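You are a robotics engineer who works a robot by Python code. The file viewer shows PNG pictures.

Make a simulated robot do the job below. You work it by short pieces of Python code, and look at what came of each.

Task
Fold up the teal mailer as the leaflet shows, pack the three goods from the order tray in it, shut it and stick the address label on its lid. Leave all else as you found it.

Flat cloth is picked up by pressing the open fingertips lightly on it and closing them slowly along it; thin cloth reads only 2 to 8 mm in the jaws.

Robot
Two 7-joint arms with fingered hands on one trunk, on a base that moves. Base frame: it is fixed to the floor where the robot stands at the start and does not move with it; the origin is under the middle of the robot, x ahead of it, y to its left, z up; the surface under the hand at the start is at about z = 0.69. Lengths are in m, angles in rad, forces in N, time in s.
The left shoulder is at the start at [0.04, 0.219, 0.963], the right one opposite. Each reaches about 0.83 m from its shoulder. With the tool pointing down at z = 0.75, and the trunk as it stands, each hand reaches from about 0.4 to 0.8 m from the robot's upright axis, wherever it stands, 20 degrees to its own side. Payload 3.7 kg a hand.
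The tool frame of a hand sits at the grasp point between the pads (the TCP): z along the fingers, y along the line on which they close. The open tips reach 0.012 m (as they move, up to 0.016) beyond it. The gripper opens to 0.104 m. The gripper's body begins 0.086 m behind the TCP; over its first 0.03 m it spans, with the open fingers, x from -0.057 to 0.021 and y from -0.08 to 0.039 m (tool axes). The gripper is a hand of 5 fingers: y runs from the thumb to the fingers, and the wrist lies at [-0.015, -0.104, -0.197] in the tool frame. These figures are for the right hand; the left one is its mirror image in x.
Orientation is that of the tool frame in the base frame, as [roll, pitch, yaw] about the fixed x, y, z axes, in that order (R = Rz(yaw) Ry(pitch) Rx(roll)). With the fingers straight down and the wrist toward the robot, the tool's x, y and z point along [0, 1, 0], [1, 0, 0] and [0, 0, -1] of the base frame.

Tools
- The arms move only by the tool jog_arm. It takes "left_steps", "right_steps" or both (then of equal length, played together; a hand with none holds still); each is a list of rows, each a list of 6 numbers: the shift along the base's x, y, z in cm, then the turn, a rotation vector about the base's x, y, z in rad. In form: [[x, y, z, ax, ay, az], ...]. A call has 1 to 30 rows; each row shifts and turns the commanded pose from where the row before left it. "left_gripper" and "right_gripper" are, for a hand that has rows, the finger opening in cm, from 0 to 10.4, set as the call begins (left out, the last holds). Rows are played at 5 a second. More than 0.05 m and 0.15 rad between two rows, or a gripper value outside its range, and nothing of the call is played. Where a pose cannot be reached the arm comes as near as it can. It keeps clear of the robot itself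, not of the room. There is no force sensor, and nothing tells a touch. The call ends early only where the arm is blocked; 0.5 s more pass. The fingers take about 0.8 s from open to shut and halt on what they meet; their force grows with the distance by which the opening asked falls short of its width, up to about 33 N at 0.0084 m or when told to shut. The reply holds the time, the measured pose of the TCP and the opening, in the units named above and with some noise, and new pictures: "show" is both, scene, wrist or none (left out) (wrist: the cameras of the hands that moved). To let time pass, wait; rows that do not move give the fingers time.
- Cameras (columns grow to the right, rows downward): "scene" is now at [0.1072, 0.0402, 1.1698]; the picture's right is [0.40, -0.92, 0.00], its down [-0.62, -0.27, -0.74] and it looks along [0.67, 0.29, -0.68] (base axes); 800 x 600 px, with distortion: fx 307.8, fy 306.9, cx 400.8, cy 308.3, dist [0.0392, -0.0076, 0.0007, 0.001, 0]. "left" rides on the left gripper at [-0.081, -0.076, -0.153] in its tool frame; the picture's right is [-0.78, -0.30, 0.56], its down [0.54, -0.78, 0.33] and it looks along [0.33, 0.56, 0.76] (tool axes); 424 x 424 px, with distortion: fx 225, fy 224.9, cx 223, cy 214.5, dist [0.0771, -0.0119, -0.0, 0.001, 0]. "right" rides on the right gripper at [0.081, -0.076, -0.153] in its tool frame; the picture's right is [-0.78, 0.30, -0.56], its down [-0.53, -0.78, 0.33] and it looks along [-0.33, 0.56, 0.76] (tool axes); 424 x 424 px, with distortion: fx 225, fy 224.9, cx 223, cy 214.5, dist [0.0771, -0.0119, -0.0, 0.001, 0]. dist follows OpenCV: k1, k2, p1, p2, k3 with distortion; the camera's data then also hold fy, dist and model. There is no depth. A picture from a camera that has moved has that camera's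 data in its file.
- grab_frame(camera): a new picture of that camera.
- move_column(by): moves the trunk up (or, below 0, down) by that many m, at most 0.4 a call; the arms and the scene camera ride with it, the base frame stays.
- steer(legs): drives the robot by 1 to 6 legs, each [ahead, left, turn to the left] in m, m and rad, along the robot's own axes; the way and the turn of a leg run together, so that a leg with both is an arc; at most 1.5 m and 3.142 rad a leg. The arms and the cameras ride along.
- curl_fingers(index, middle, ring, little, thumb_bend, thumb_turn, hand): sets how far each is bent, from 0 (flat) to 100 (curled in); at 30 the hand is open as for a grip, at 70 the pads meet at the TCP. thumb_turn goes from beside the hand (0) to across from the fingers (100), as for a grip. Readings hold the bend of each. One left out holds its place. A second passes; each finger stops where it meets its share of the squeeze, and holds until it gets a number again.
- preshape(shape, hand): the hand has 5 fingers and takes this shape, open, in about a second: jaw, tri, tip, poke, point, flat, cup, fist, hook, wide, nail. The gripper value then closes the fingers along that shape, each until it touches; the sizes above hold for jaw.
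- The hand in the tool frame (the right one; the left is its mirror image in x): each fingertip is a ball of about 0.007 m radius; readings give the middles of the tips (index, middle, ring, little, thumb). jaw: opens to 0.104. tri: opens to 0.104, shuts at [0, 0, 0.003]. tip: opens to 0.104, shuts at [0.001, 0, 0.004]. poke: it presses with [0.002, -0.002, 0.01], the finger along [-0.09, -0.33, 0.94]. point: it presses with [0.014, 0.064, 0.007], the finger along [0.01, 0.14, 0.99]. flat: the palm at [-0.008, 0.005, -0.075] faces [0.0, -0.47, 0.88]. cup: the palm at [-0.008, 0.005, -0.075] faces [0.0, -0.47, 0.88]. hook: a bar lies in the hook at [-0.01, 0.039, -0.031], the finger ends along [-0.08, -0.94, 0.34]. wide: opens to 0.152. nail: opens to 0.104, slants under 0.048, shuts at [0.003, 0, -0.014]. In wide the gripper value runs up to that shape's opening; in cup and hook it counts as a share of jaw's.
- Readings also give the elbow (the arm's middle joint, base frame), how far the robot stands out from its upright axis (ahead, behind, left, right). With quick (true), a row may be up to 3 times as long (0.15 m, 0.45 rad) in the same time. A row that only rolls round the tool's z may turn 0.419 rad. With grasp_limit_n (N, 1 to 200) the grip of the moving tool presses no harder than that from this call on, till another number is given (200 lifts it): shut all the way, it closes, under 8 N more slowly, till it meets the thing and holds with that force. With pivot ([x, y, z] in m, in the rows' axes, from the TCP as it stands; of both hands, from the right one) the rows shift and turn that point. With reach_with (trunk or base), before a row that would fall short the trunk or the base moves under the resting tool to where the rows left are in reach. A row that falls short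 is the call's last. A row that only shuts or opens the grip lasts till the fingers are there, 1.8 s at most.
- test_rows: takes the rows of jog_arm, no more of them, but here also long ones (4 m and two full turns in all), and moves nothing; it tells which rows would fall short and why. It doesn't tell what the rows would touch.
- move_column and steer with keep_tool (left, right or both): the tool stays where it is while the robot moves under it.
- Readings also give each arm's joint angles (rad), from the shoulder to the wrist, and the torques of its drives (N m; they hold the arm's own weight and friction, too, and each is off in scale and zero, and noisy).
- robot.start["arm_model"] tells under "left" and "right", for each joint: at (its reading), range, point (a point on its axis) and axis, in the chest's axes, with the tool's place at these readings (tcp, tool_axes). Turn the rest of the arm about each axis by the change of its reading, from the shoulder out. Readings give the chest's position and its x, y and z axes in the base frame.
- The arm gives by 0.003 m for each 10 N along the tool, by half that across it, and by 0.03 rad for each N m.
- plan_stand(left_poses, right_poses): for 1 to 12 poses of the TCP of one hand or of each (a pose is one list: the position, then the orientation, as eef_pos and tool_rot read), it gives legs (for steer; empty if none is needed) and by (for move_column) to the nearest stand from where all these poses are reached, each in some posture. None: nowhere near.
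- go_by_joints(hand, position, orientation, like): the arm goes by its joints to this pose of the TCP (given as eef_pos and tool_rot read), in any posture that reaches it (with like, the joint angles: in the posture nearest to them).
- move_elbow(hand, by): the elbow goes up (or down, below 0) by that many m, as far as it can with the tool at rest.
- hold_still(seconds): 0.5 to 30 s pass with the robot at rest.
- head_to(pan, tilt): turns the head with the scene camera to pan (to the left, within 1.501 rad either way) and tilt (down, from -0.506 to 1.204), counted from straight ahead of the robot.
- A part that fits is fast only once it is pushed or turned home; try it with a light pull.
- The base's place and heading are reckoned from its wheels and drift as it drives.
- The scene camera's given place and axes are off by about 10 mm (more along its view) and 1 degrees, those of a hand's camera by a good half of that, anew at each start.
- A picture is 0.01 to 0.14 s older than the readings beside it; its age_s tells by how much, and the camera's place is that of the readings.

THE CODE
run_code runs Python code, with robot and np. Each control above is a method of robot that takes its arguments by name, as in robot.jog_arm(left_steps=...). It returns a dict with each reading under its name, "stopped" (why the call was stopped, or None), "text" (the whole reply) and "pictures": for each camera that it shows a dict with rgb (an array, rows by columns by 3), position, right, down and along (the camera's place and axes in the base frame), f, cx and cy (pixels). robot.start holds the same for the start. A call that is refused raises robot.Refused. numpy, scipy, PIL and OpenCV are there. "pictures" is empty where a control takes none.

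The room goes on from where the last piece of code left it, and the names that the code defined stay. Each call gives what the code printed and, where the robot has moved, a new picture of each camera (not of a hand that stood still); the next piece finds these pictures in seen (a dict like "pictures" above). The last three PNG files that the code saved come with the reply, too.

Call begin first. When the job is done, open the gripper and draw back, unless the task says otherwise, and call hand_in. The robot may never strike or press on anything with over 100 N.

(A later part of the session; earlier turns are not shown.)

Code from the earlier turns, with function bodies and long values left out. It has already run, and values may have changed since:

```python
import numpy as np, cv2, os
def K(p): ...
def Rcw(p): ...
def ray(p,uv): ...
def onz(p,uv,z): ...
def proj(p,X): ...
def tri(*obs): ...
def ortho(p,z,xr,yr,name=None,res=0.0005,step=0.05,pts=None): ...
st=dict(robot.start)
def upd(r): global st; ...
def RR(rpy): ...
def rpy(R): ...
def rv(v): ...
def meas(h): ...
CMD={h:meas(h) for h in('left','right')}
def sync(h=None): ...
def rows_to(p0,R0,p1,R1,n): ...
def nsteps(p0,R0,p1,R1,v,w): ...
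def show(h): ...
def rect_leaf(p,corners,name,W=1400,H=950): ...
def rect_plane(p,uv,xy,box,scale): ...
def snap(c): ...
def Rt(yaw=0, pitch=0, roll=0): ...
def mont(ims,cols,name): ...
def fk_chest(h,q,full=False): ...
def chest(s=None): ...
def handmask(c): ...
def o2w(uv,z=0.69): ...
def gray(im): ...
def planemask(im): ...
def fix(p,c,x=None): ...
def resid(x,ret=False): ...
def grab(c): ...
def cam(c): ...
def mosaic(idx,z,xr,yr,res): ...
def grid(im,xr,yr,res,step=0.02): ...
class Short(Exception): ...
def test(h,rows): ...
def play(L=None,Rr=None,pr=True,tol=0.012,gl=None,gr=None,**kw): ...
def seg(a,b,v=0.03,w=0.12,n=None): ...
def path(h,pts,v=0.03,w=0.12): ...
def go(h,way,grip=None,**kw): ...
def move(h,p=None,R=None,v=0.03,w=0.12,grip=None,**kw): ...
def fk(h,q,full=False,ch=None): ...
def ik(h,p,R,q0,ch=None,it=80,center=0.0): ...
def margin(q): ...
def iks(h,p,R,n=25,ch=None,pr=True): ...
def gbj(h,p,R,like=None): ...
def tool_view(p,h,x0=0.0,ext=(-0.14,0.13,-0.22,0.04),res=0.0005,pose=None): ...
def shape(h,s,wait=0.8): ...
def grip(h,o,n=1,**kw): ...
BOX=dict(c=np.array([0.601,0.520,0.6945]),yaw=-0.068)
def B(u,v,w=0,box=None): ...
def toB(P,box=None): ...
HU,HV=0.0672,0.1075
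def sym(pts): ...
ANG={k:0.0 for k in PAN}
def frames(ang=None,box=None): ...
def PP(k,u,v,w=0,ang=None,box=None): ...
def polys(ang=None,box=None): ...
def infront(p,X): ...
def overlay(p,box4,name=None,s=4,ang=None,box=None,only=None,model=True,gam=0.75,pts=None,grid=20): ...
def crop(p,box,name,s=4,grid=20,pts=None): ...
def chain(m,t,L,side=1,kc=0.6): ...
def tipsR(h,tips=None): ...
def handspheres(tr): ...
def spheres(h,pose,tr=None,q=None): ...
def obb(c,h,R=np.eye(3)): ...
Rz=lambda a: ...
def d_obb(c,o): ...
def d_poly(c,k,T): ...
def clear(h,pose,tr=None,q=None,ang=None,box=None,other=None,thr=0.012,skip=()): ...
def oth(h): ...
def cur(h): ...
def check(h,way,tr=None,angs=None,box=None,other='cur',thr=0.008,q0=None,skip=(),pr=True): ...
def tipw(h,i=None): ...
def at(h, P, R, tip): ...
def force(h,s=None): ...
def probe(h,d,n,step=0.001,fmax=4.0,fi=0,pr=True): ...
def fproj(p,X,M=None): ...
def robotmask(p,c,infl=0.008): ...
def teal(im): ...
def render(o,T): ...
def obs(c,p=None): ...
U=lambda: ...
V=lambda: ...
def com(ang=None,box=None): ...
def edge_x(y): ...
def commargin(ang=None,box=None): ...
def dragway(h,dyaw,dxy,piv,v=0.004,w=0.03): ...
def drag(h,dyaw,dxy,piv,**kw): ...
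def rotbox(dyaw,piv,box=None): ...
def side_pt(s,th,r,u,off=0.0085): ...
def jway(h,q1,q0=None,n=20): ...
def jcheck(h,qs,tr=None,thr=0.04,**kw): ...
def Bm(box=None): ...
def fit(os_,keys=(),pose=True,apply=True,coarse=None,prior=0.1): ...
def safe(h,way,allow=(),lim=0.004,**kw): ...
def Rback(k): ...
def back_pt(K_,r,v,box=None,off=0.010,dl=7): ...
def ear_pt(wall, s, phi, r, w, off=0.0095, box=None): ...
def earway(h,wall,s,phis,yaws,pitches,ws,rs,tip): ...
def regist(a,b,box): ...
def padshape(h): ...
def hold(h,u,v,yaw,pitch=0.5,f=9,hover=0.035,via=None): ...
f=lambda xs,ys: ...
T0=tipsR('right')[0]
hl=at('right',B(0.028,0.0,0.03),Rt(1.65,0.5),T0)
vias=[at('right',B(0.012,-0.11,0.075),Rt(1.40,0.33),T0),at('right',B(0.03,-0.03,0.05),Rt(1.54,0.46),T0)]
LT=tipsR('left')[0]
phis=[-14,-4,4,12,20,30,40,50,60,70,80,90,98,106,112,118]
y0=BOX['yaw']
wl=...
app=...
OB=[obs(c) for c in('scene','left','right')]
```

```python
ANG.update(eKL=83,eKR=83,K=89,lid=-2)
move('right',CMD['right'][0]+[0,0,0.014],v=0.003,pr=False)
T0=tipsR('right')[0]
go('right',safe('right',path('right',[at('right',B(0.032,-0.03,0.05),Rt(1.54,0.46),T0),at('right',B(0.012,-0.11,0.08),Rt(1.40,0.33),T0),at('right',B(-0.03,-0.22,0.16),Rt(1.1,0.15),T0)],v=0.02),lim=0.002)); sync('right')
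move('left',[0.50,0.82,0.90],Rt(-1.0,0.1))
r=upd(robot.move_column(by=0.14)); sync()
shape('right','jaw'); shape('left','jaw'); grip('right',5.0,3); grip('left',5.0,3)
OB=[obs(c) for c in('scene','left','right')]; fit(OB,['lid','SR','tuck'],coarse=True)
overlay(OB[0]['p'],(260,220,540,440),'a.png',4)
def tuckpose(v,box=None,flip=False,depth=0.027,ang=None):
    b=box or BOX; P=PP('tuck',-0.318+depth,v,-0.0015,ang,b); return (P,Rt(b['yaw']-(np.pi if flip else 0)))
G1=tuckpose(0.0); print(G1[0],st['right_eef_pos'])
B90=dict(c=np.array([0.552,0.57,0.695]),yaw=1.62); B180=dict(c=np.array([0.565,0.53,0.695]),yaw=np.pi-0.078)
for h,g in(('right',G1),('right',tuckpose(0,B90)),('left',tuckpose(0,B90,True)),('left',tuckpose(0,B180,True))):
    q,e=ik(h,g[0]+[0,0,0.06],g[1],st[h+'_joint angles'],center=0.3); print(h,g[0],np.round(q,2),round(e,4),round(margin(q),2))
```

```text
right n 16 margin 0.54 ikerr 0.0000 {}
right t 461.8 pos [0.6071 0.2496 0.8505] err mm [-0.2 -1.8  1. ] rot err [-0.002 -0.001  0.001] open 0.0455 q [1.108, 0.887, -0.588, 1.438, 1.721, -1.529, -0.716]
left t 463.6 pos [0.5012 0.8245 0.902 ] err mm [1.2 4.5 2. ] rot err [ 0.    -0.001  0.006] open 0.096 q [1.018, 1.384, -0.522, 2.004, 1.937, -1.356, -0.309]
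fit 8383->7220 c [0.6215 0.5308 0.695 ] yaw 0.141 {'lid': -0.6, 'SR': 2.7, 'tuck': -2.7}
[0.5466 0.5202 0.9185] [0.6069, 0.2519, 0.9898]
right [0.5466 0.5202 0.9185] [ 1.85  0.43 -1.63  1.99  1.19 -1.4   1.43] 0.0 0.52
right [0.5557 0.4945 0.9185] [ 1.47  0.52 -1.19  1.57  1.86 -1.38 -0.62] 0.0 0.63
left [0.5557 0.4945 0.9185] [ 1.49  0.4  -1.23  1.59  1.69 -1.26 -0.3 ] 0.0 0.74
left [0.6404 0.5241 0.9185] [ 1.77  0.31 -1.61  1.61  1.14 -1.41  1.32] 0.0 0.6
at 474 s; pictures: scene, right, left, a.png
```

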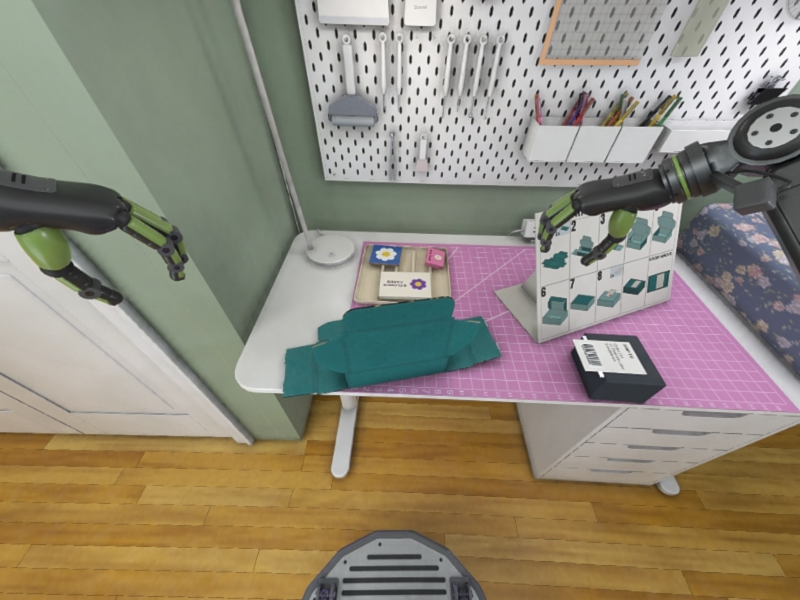

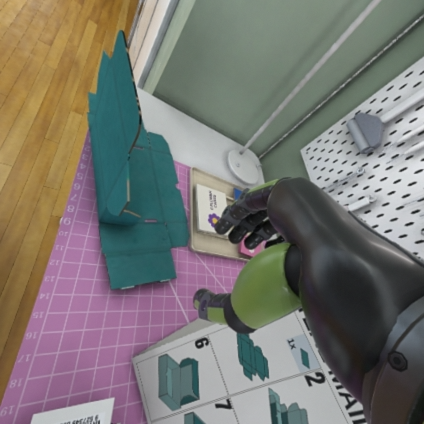

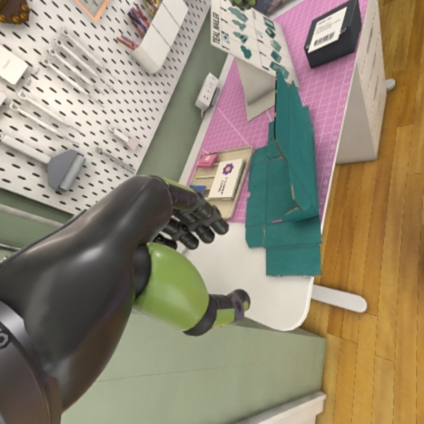

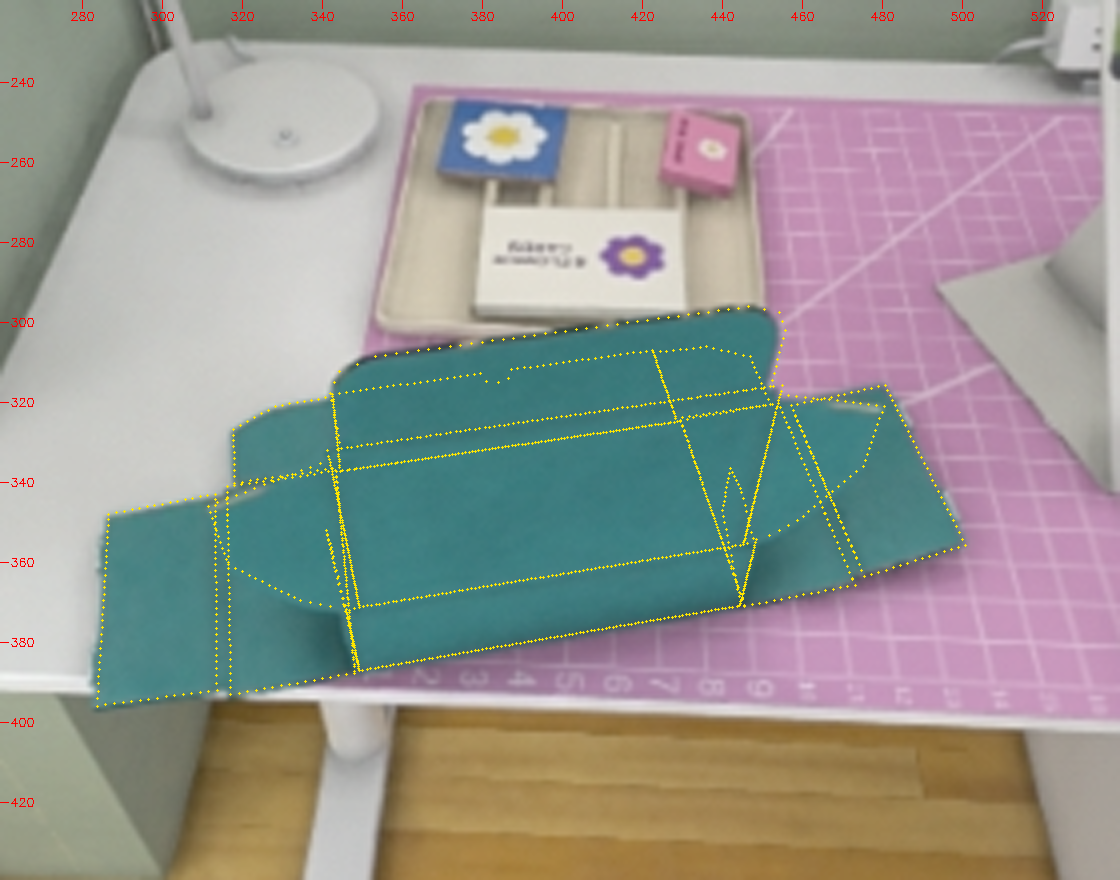

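```python
print(st['right_fingertips'],st['right_shape'],st['right_opening'])
way=safe('right',path('right',[(G1[0]+[0.0,-0.12,0.10],Rt(0.5)),(G1[0]+[0,0,0.07],G1[1]),G1],v=0.025)); go('right',way)
print(st['right_fingertips'])
overlay(grab('right'),(0,0,424,424),'a.png',2)
grip('right',0,5,grasp_limit_n=15); print(st['right_opening'],st['right_fingertips'])
```

```text
[[0.006, 0.0321, 0.0044], [-0.0107, 0.0307, 0.003], [-0.0267, 0.0326, 0.0], [-0.0413, 0.0345, -0.013], [0.0003, -0.0328, 0.0025]] jaw 0.0487
right n 15 margin 0.41 ikerr 0.0000 {}
right t 478.1 pos [0.5459 0.519  0.9205] err mm [-0.7 -1.2  2. ] rot err [ 0.002 -0.     0.001] open 0.0487 q [1.342, 0.414, -1.274, 2.028, 0.833, -1.672, 1.255]
[[0.006, 0.0321, 0.0044], [-0.0107, 0.0307, 0.003], [-0.0267, 0.0326, 0.0], [-0.0413, 0.0345, -0.013], [0.0003, -0.0328, 0.0025]]
0.0006 [[0.0043, 0.0061, 0.0039], [-0.0112, 0.0052, 0.0028], [-0.028, 0.0032, 0.0002], [-0.0436, 0.0033, -0.012], [0.0011, -0.0061, 0.0018]]
at 482 s; pictures: scene, right, a.png
```

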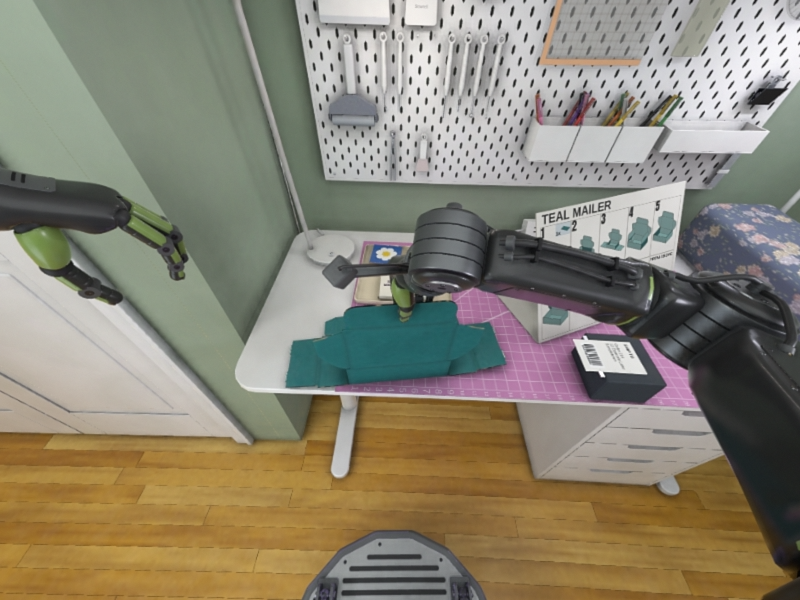

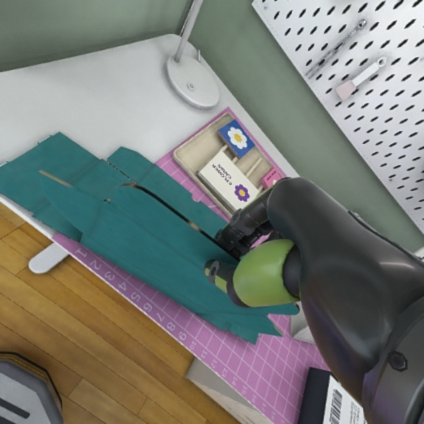

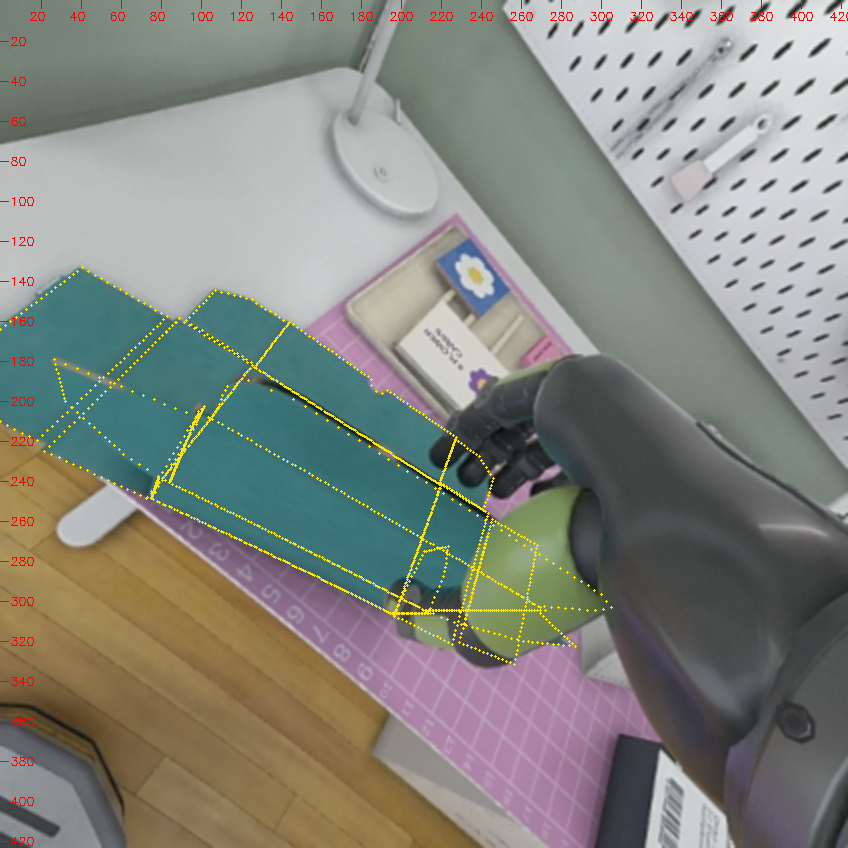

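```python
OB=[obs(c) for c in('scene','left','right')]; fit(OB,['lid','tuck'],coarse=True)
GB=dict(BOX); GP=CMD['right']
move('right',CMD['right'][0]+[0,0,0.03],v=0.005); move('right',CMD['right'][0]+[0,0,0.035],v=0.007); upd(robot.hold_still(seconds=0.6)); print(st['right_opening'])
BOX['c']=BOX['c']+[0,0,0.065]; BOX['tp']=5.0; BOX['c'][2]-=0.012; ANG['K']=85
OB=[obs(c) for c in('scene','left','right')]; fit(OB,['lid','tuck','tp','tr','K'],coarse=True)
overlay(OB[0]['p'],(260,200,540,440),'a.png',4); overlay(OB[1]['p'],(180,60,400,330),'b.png',4); print(min(P[:,2].min() for P in polys().values()))
```

```text
fit 6590->1265 c [0.6219 0.5251 0.695 ] yaw 0.054 {'lid': -2.8, 'tuck': 0.7}
right t 483.3 pos [0.5484 0.5191 0.9508] err mm [ 1.8 -1.1  2.3] rot err [0.002 0.002 0.001] open 0.0006 q [1.401, 0.4, -1.241, 2.016, 0.899, -1.707, 1.25]
right t 484.6 pos [0.5472 0.5205 0.9866] err mm [0.6 0.3 3.1] rot err [0.002 0.002 0.001] open 0.0006 q [1.461, 0.382, -1.183, 1.995, 0.97, -1.759, 1.23]
0.0006
fit 25464->3888 c [0.581  0.5174 0.748 ] yaw -0.008 {'lid': 11.4, 'tuck': -6.5, 'tp': 5.3, 'tr': -0.5, 'K': 86.1}
0.7423054329028257
at 485 s; pictures: scene, right, a.png, b.png
```

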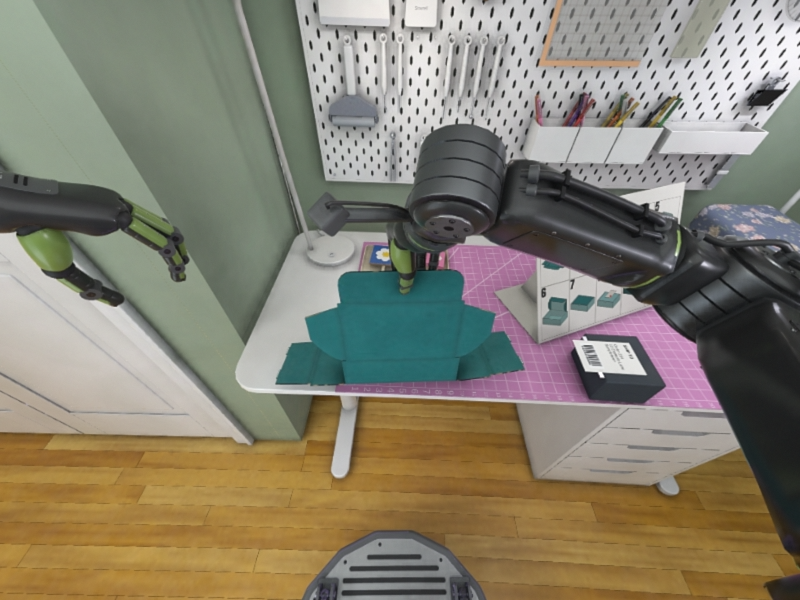

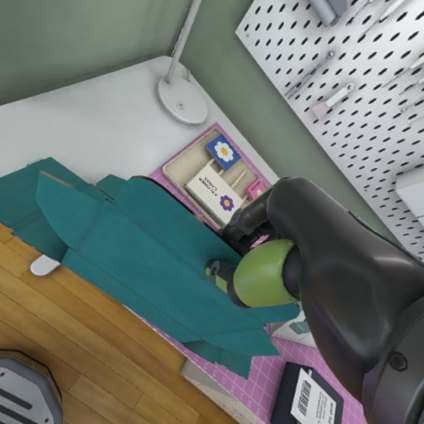

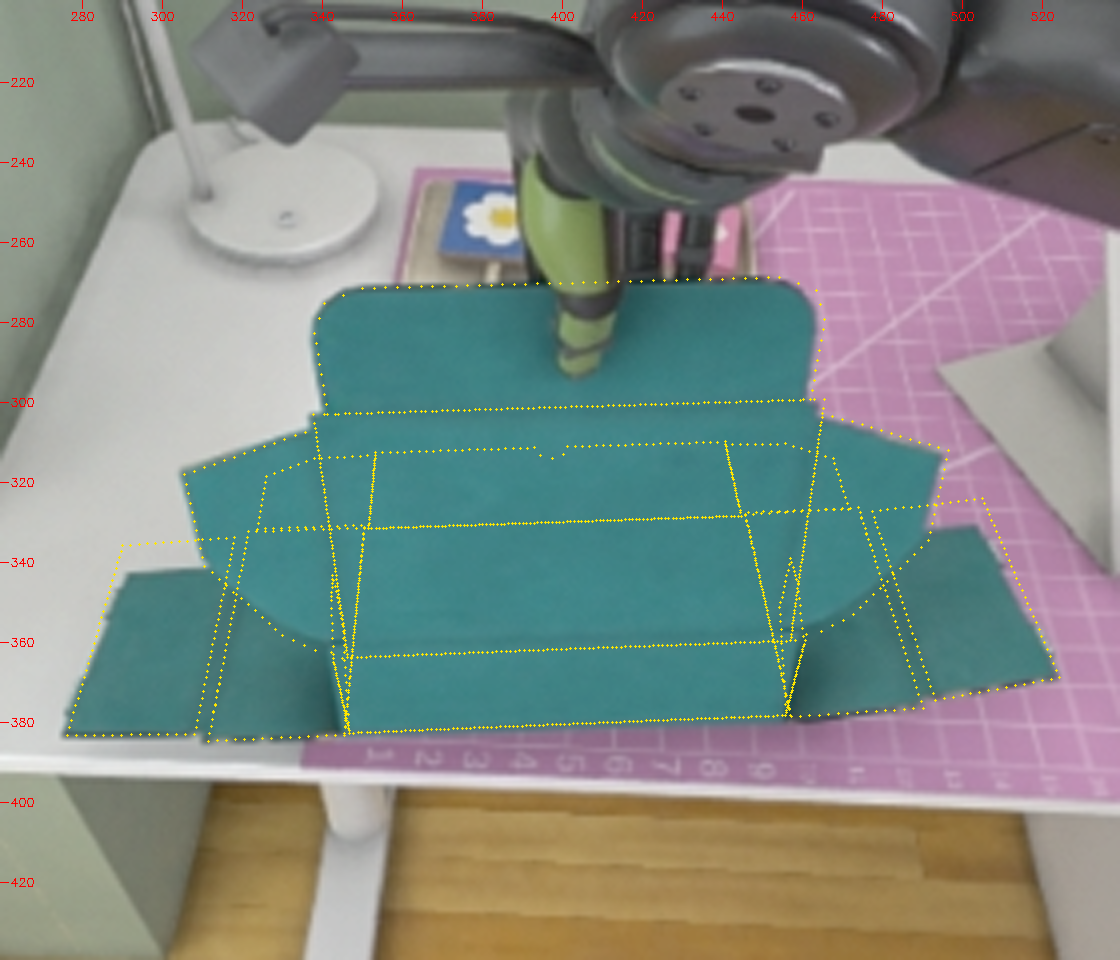

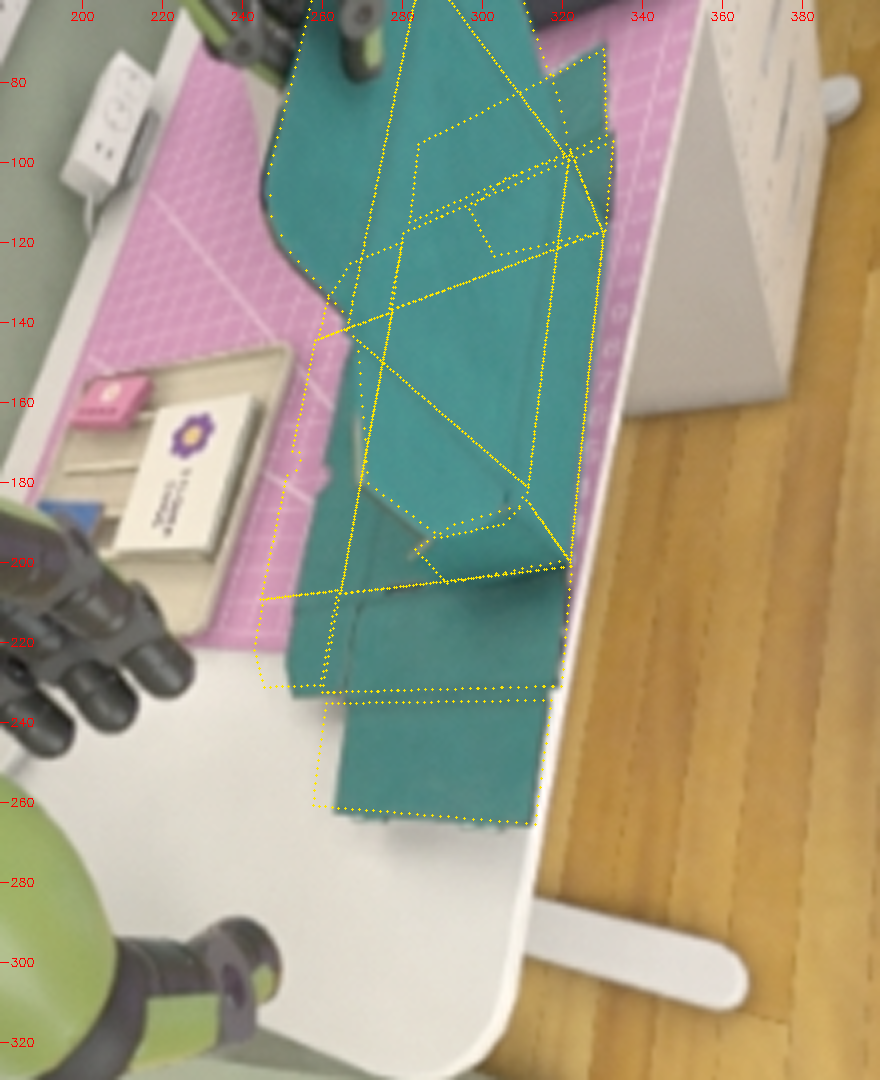

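```python
move('right',CMD['right'][0]+[0,0,0.055],v=0.008)
move('right',[0.550,0.50,CMD['right'][0][2]],Rt(0.141+1.60),v=0.01,w=0.06); upd(robot.hold_still(seconds=0.8)); print(st['right_opening'])
```

```text
right t 487.1 pos [0.5476 0.5194 1.042 ] err mm [ 1.  -0.8  3.5] rot err [0.002 0.002 0.001] open 0.001 q [1.63, 0.377, -1.183, 1.93, 1.127, -1.763, 1.229]
right t 493.2 pos [0.5496 0.5003 1.0397] err mm [-0.4  0.3  1.2] rot err [ 0.002 -0.003 -0.001] open 0.0009 q [1.452, 0.396, -0.948, 1.478, 1.829, -1.635, -0.654]
0.0009
at 494 s; pictures: scene, right
```

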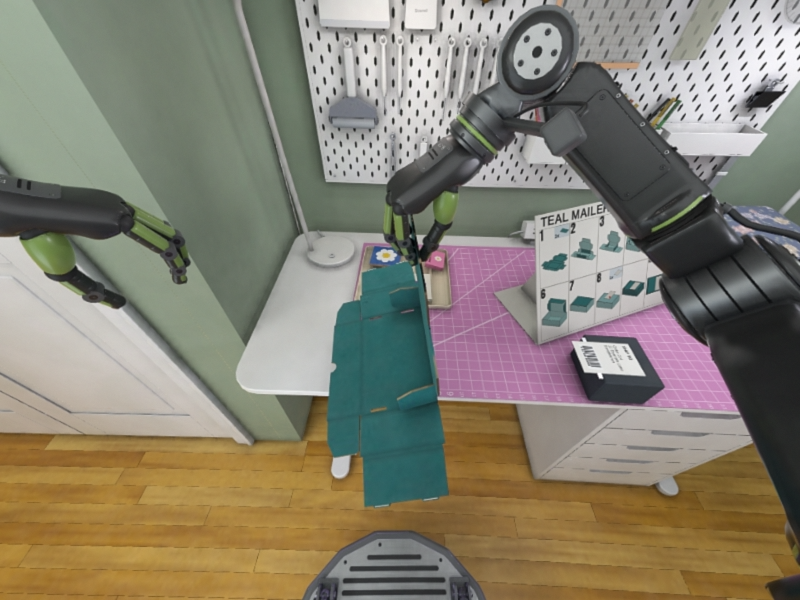

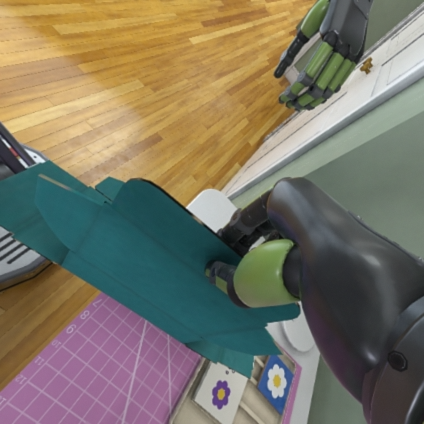

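```python
for yw in(2.0,2.2,2.4,2.5,2.6):
    for z in(1.02,0.918):
        q,e=ik('right',[0.59,0.47,z],Rt(yw),st['right_joint angles'],center=0.3); print(yw,z,np.round(q,2),round(e,4),round(margin(q),2))
    b=dict(c=np.array([0.59,0.47,0.695])+Rz(yw-0.15)@[0.07,0,0],yaw=yw-0.15)
    Pl=np.concatenate(list(polys(dict(K=89,lid=-2,tuck=0),b).values())); print('   com margin',round(commargin(dict(K=89,lid=-2,tuck=0),b),3),'max x',round(Pl[:,0].max(),3),Pl[Pl[:,0].argmax()])
```

```text
2.0 1.02 [ 1.61  0.38 -1.25  1.14  2.08 -1.67 -1.16] 0.0 0.34
2.0 0.918 [ 1.41  0.41 -1.25  1.22  1.96 -1.55 -1.24] 0.0 0.46
   com margin 0.055 max x 0.816 [0.8157 0.5441 0.7095]
2.2 1.02 [ 1.65  0.31 -1.31  1.02  2.14 -1.78 -1.38] 0.0 0.23
2.2 0.918 [ 1.46  0.34 -1.32  1.1   2.02 -1.65 -1.45] 0.0 0.36
   com margin 0.046 max x 0.796 [0.7965 0.5874 0.7095]
2.4 1.02 [ 1.69  0.23 -1.38  0.89  2.19 -1.89 -1.59] 0.0 0.12
2.4 0.918 [ 1.5   0.27 -1.39  0.98  2.07 -1.75 -1.66] 0.0 0.25
   com margin 0.037 max x 0.769 [0.769  0.6261 0.7095]
2.5 1.02 [ 1.7   0.19 -1.42  0.83  2.21 -1.94 -1.7 ] 0.0 0.07
2.5 0.918 [ 1.52  0.23 -1.43  0.92  2.08 -1.81 -1.76] 0.0 0.2
   com margin 0.034 max x 0.753 [0.7526 0.6432 0.7095]
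2.6 1.02 [ 1.73  0.15 -1.47  0.77  2.23 -1.99 -1.81] 0.0022 0.02
2.6 0.918 [ 1.54  0.19 -1.47  0.87  2.1  -1.85 -1.87] 0.0 0.15
   com margin 0.03 max x 0.734 [0.7345 0.6586 0.7095]
at 494 s; pictures: none, as the robot has not moved
```

```python
move('right',[0.56,0.48,1.03],Rt(2.15),v=0.01,w=0.06); move('right',[0.595,0.47,1.015],Rt(2.40),v=0.008,w=0.05)
move('right',[0.595,0.47,0.95],v=0.008); move('right',[0.595,0.47,0.9185],v=0.004); upd(robot.hold_still(seconds=0.6))
BOX.update(c=np.array([0.595,0.47,0.695])+Rz(2.25)@[0.06,0,0],yaw=2.25,tp=0,tr=0); ANG.update(K=89,lid=0,tuck=0)
OB=[obs(c) for c in('scene','left','right')]; fit(OB,['lid','tuck','K'],coarse=True); print(commargin())
overlay(OB[0]['p'],(280,230,560,490),'a.png',4);
```

```text
right t 495.9 pos [0.5594 0.4807 1.0329] err mm [-0.6  0.7  2.9] rot err [0.    0.    0.002] open 0.0 q [1.501, 0.318, -0.993, 1.225, 1.958, -1.852, -1.126]
right t 497.5 pos [0.595  0.47   1.0156] err mm [0.  0.  0.6] rot err [-0.     0.001 -0.001] open 0.0 q [1.63, 0.199, -1.22, 0.855, 2.054, -1.96, -1.573]
right t 499.7 pos [0.5939 0.4698 0.9522] err mm [-1.1 -0.2  2.2] rot err [-0.     0.001 -0.001] open 0.0001 q [1.539, 0.244, -1.311, 0.937, 2.051, -1.838, -1.623]
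right t 501.7 pos [0.5957 0.4716 0.9206] err mm [0.7 1.6 2.1] rot err [ 0.001 -0.    -0.001] open 0.0 q [1.485, 0.246, -1.316, 0.946, 2.014, -1.801, -1.651]
fit 8007->3438 c [0.55   0.5161 0.695 ] yaw 2.324 {'lid': 0.3, 'tuck': -0.5, 'K': 91.1}
0.04080674175875865
at 502 s; pictures: scene, right, a.png
```

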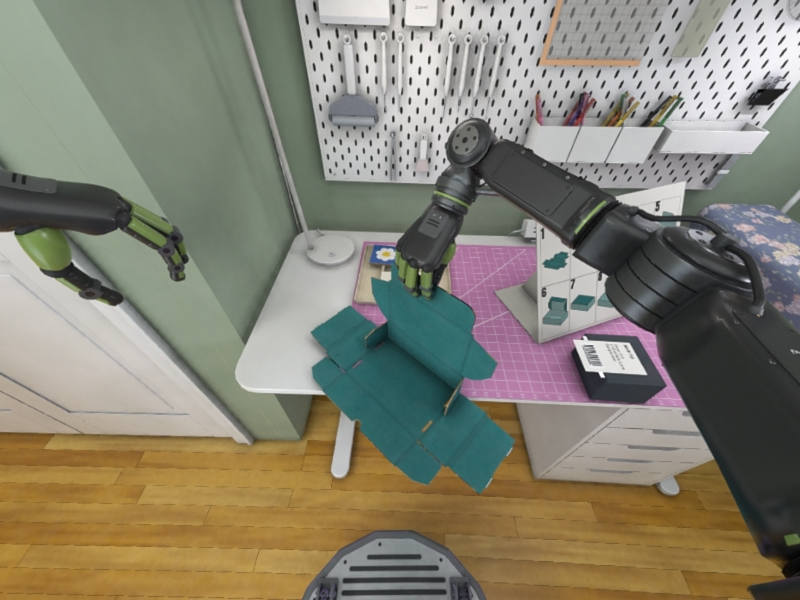

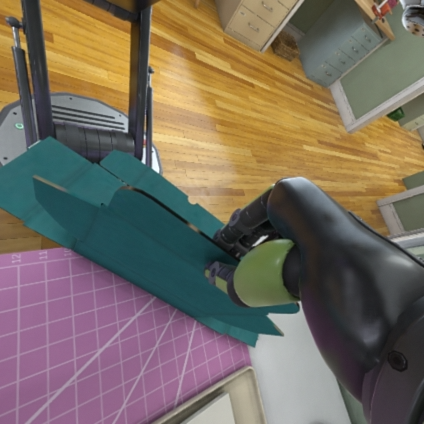

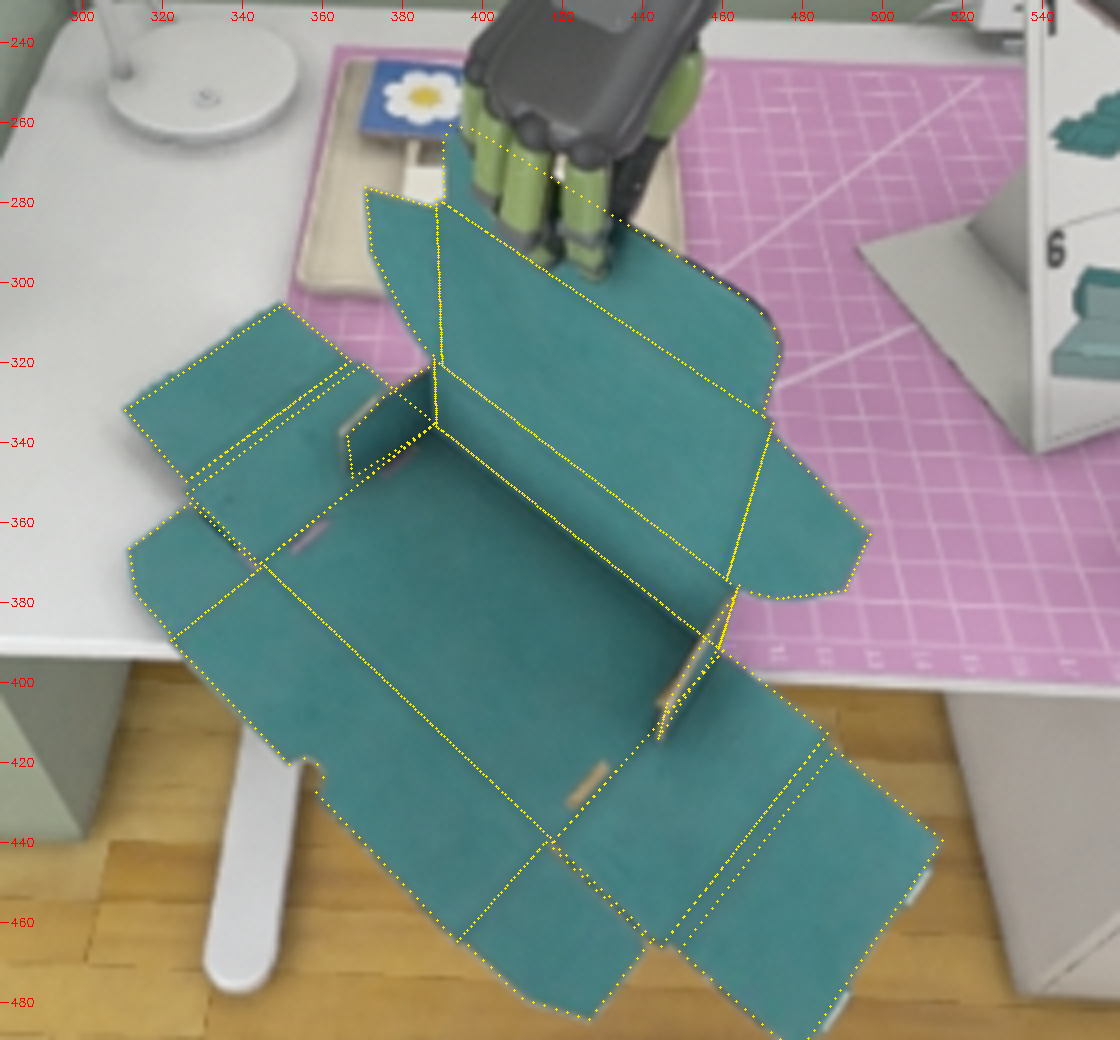

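```python
grip('right',5.0,5)
move('right',CMD['right'][0]+[0,0,0.06],v=0.015); move('right',[0.56,0.36,1.02],Rt(1.7)); move('right',[0.50,0.22,1.0],Rt(0.9))
OB=[obs(c) for c in('scene','left','right')]; fit(OB,['lid','tuck','K'],coarse=True); print(commargin())
G2=tuckpose(0.0,flip=True); G2=(G2[0],Rz(-0.08)@G2[1])
go('left',safe('left',path('left',[(G2[0]+[0,0.02,0.075],G2[1]),(G2[0]+[0,0,0.06],G2[1]),G2],v=0.025)))
grip('left',0,5,grasp_limit_n=15); print(st['left_opening'],st['left_fingertips'])
OB=[obs(c) for c in('scene','left','right')]; fit(OB,['lid','tuck','K'],coarse=True)
```

```text
right t 505.8 pos [0.5945 0.4713 0.9818] err mm [-0.5  1.3  3.3] rot err [ 0.001 -0.     0.001] open 0.0487 q [1.611, 0.234, -1.333, 0.911, 2.112, -1.868, -1.607]
right t 507.5 pos [0.559  0.3577 1.0205] err mm [-1.  -2.3  0.5] rot err [-0.    -0.002  0.006] open 0.0487 q [1.618, 0.78, -1.257, 1.461, 2.121, -1.567, -0.974]
right t 510.0 pos [0.4989 0.2189 1.002 ] err mm [-1.1 -1.1  2. ] rot err [ 0.004 -0.004  0.005] open 0.0487 q [1.543, 1.382, -1.213, 1.888, 1.939, -1.29, -0.429]
fit 5165->5492 c [0.5503 0.5153 0.695 ] yaw 2.324 {'lid': -0.4, 'tuck': -3.3, 'K': 92.1}
0.040803486152459545
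left n 18 margin 0.47 ikerr 0.0000 {}
left t 514.7 pos [0.5937 0.4705 0.9188] err mm [0.  1.5 0.2] rot err [ 0.003  0.002 -0.   ] open 0.049 q [1.292, 0.29, -1.168, 1.648, 1.061, -1.307, 0.403]
0.0 [[-0.0061, 0.0039, 0.0045], [0.011, 0.0025, 0.003], [0.0281, 0.0004, 0.0007], [0.043, 0.0006, -0.012], [-0.0004, -0.0105, 0.0025]]
fit 10030->6421 c [0.5459 0.5166 0.695 ] yaw 2.389 {'lid': 2.0, 'tuck': -0.1, 'K': 89.7}
at 518 s; pictures: scene, right, left
```

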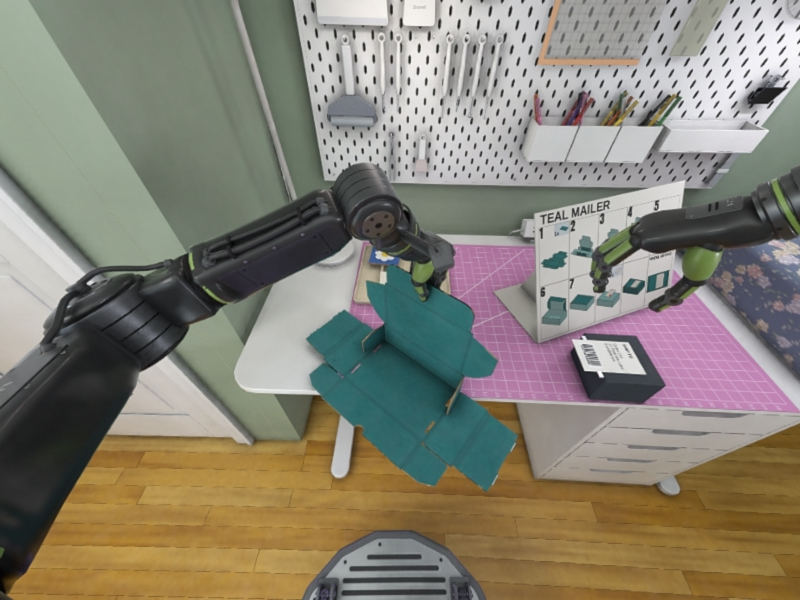

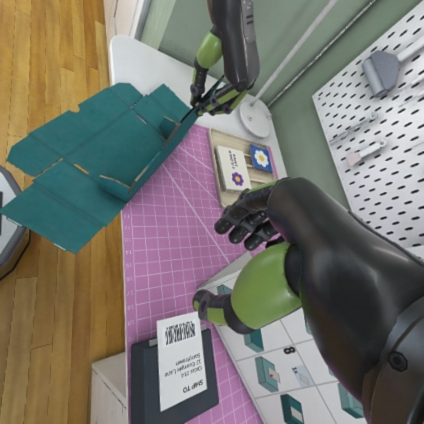

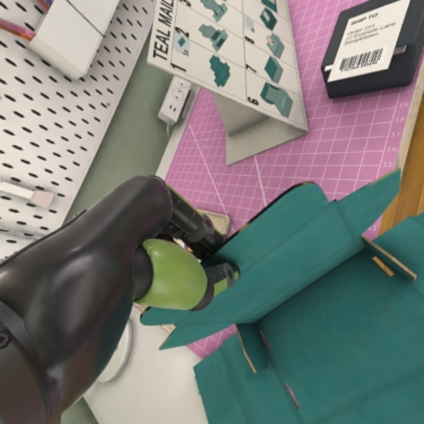

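```python
print(BOX, ANG)
print(CMD)
p=grab('scene')
overlay(p,(0,0,800,600),'a.png',1.5)
```

```text
{'c': array([0.5459, 0.5166, 0.695 ]), 'yaw': np.float64(2.3887039271779438), 'tp': 0, 'tr': 0} {'base': 0.0, 'F': 0, 'K': np.float64(89.73948880105314), 'lid': np.float64(2.0285699857039363), 'tuck': np.float64(-0.10134009585518244), 'eFL': 0.0, 'eKL': 83, 'SL': 0.0, 'TL': 0.0, 'IL': 0.0, 'dL': 0, 'eFR': 0.0, 'eKR': 83, 'SR': np.float64(2.7240876622503483), 'TR': 0.0, 'IR': 8, 'dR': 0.0}
{'left': (array([0.5937, 0.469 , 0.9186]), array([[ 0.7819,  0.6234,  0.    ],
       [ 0.6234, -0.7819, -0.    ],
       [ 0.    ,  0.    , -1.    ]])), 'right': (array([0.5 , 0.22, 1.  ]), array([[-0.7833,  0.6216,  0.    ],
       [ 0.6216,  0.7833,  0.    ],
       [ 0.    ,  0.    , -1.    ]]))}
at 518 s; pictures: a.png
```

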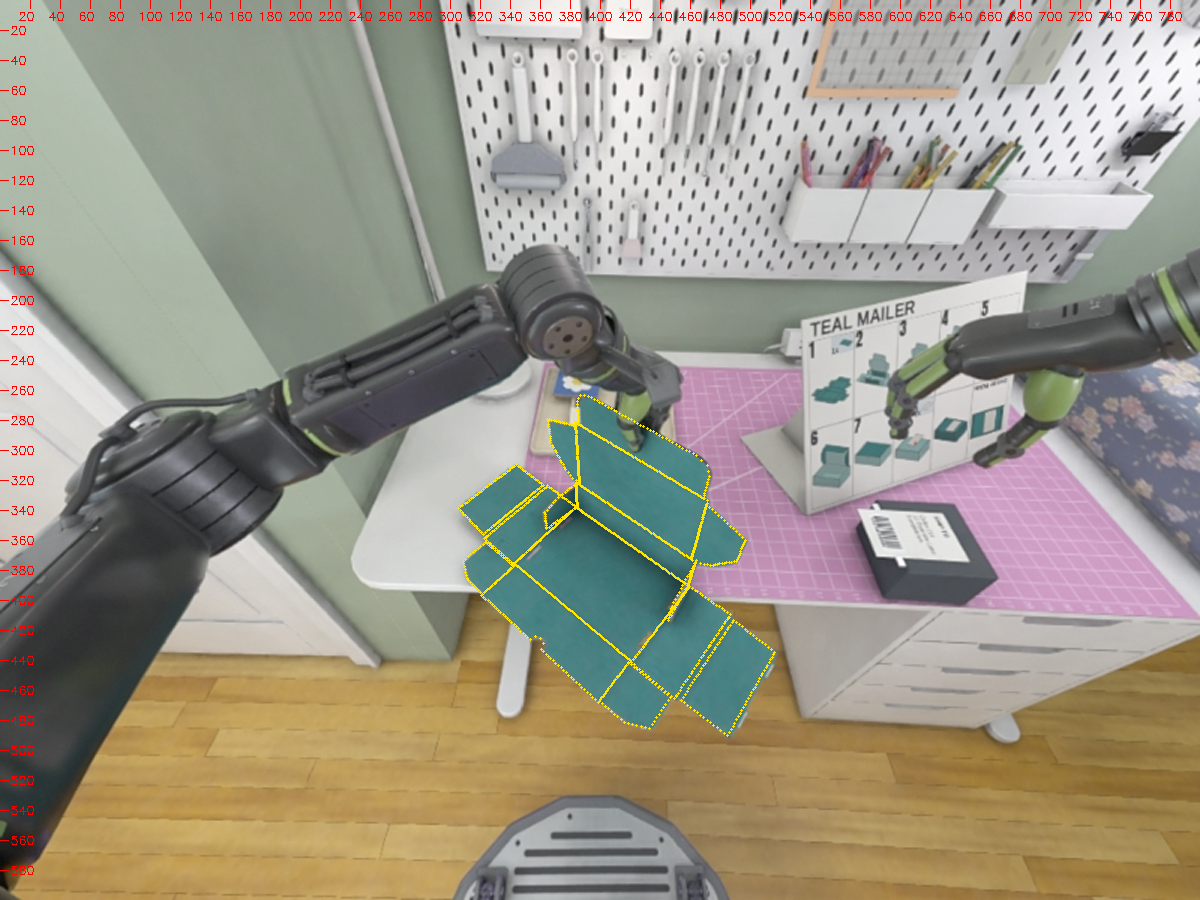

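```python
p0=CMD['left'][0].copy()
move('left',p0+[0,0,0.09],v=0.012)
move('left',np.array([0.655,0.525,p0[2]+0.09]),Rt(-0.223),v=0.012,w=0.05)
upd(robot.hold_still(seconds=0.8))
p=grab('scene'); crop(p,(200,150,650,550),'a.png',2.4)
```

```text
left t 519.9 pos [0.5939 0.4706 1.009 ] err mm [0.2 1.6 0.4] rot err [ 0.003  0.002 -0.   ] open 0.0 q [1.447, 0.248, -1.068, 1.595, 1.187, -1.449, 0.391]
left t 523.0 pos [0.6552 0.5262 1.008 ] err mm [ 0.2  1.2 -0.6] rot err [ 0.007  0.006 -0.001] open 0.0 q [1.506, 0.265, -1.143, 1.529, 0.934, -1.621, 0.927]
at 524 s; pictures: scene, left, a.png
```

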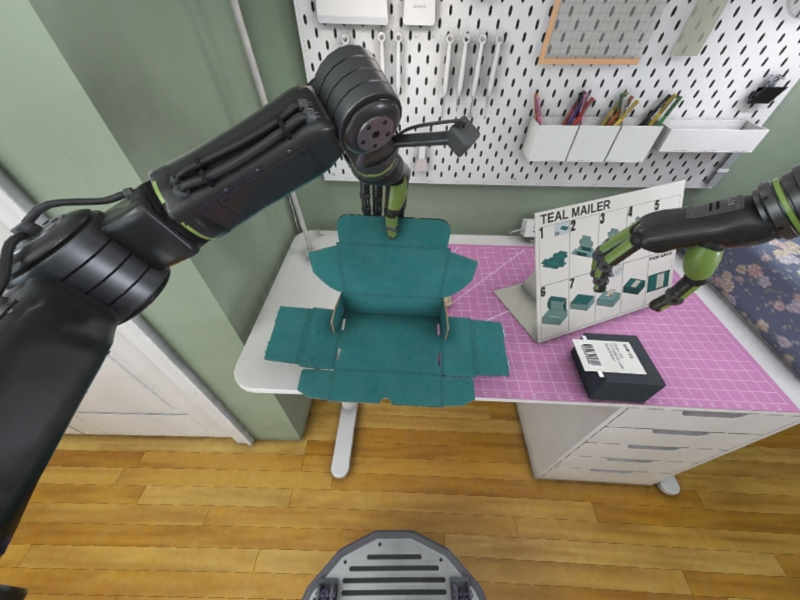

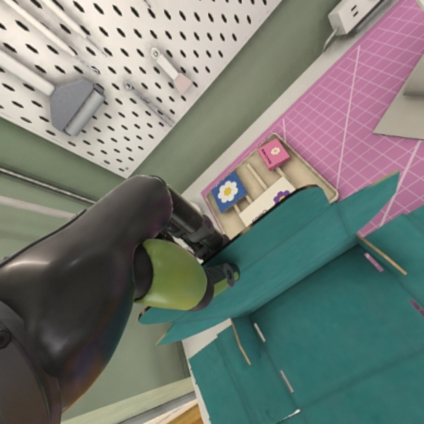

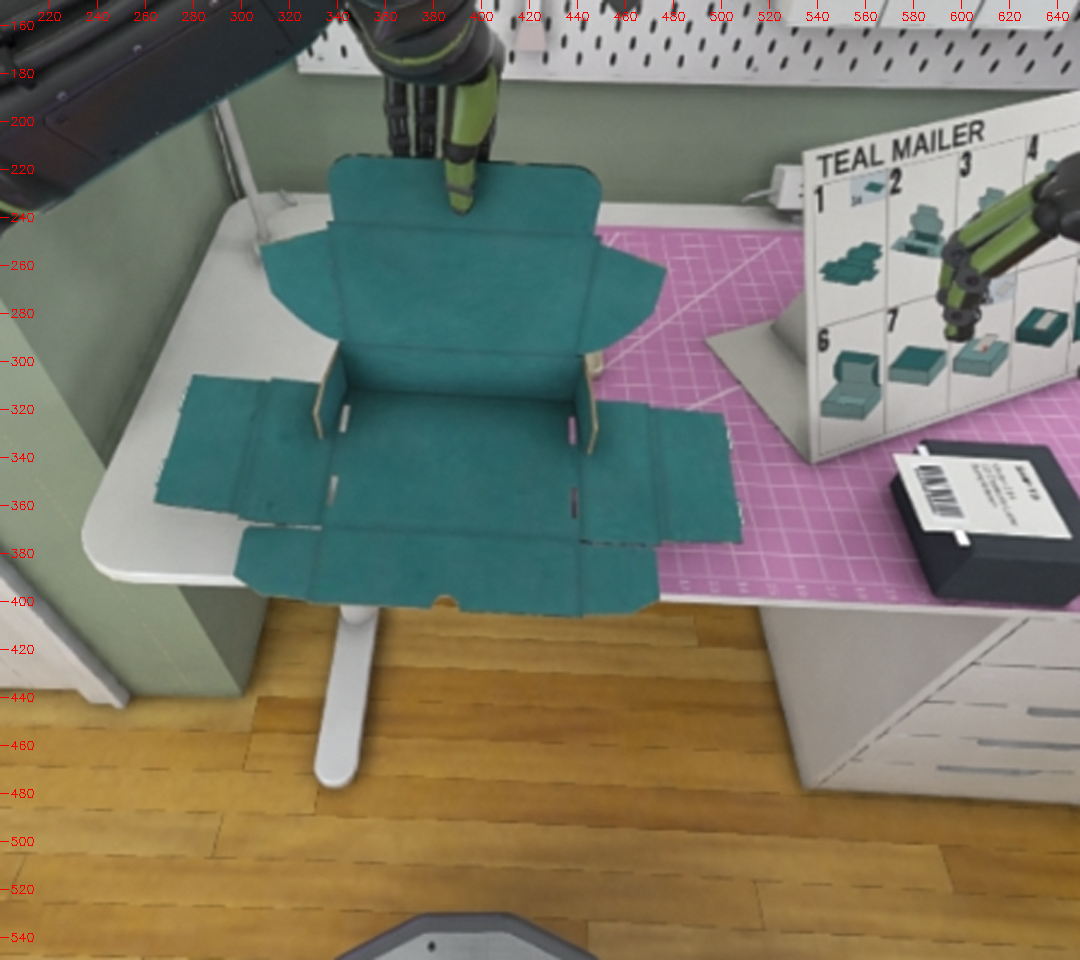

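```python
move('left',np.array([0.640,0.526,0.95]),v=0.010)
move('left',np.array([0.648,0.526,0.9186]),v=0.006)
upd(robot.hold_still(seconds=0.6))
BOX.update(c=np.array([0.583,0.53,0.695]),yaw=np.pi-0.078)
o=obs('scene'); fit([o],[],coarse=True)
overlay(o['p'],(220,170,560,470),'a.png',3)
print('hinge vs edge',B(HU,0.1)[0]-edge_x(B(HU,0.1)[1]),B(HU,-0.1)[0]-edge_x(B(HU,-0.1)[1]))
```

```text
left t 525.8 pos [0.6409 0.525  0.9499] err mm [ 0.9 -1.  -0.1] rot err [ 0.006  0.007 -0.006] open 0.0 q [1.408, 0.311, -1.222, 1.637, 0.866, -1.557, 1.016]
left t 527.4 pos [0.6487 0.5268 0.9204] err mm [0.7 0.8 1.8] rot err [ 0.006  0.007 -0.004] open 0.0 q [1.356, 0.314, -1.246, 1.614, 0.817, -1.499, 1.009]
fit 2551->2240 c [0.5829 0.5342 0.695 ] yaw 3.038 {}
hinge vs edge -0.008435433518698798 -0.003351542344443015
at 528 s; pictures: scene, left, a.png
```

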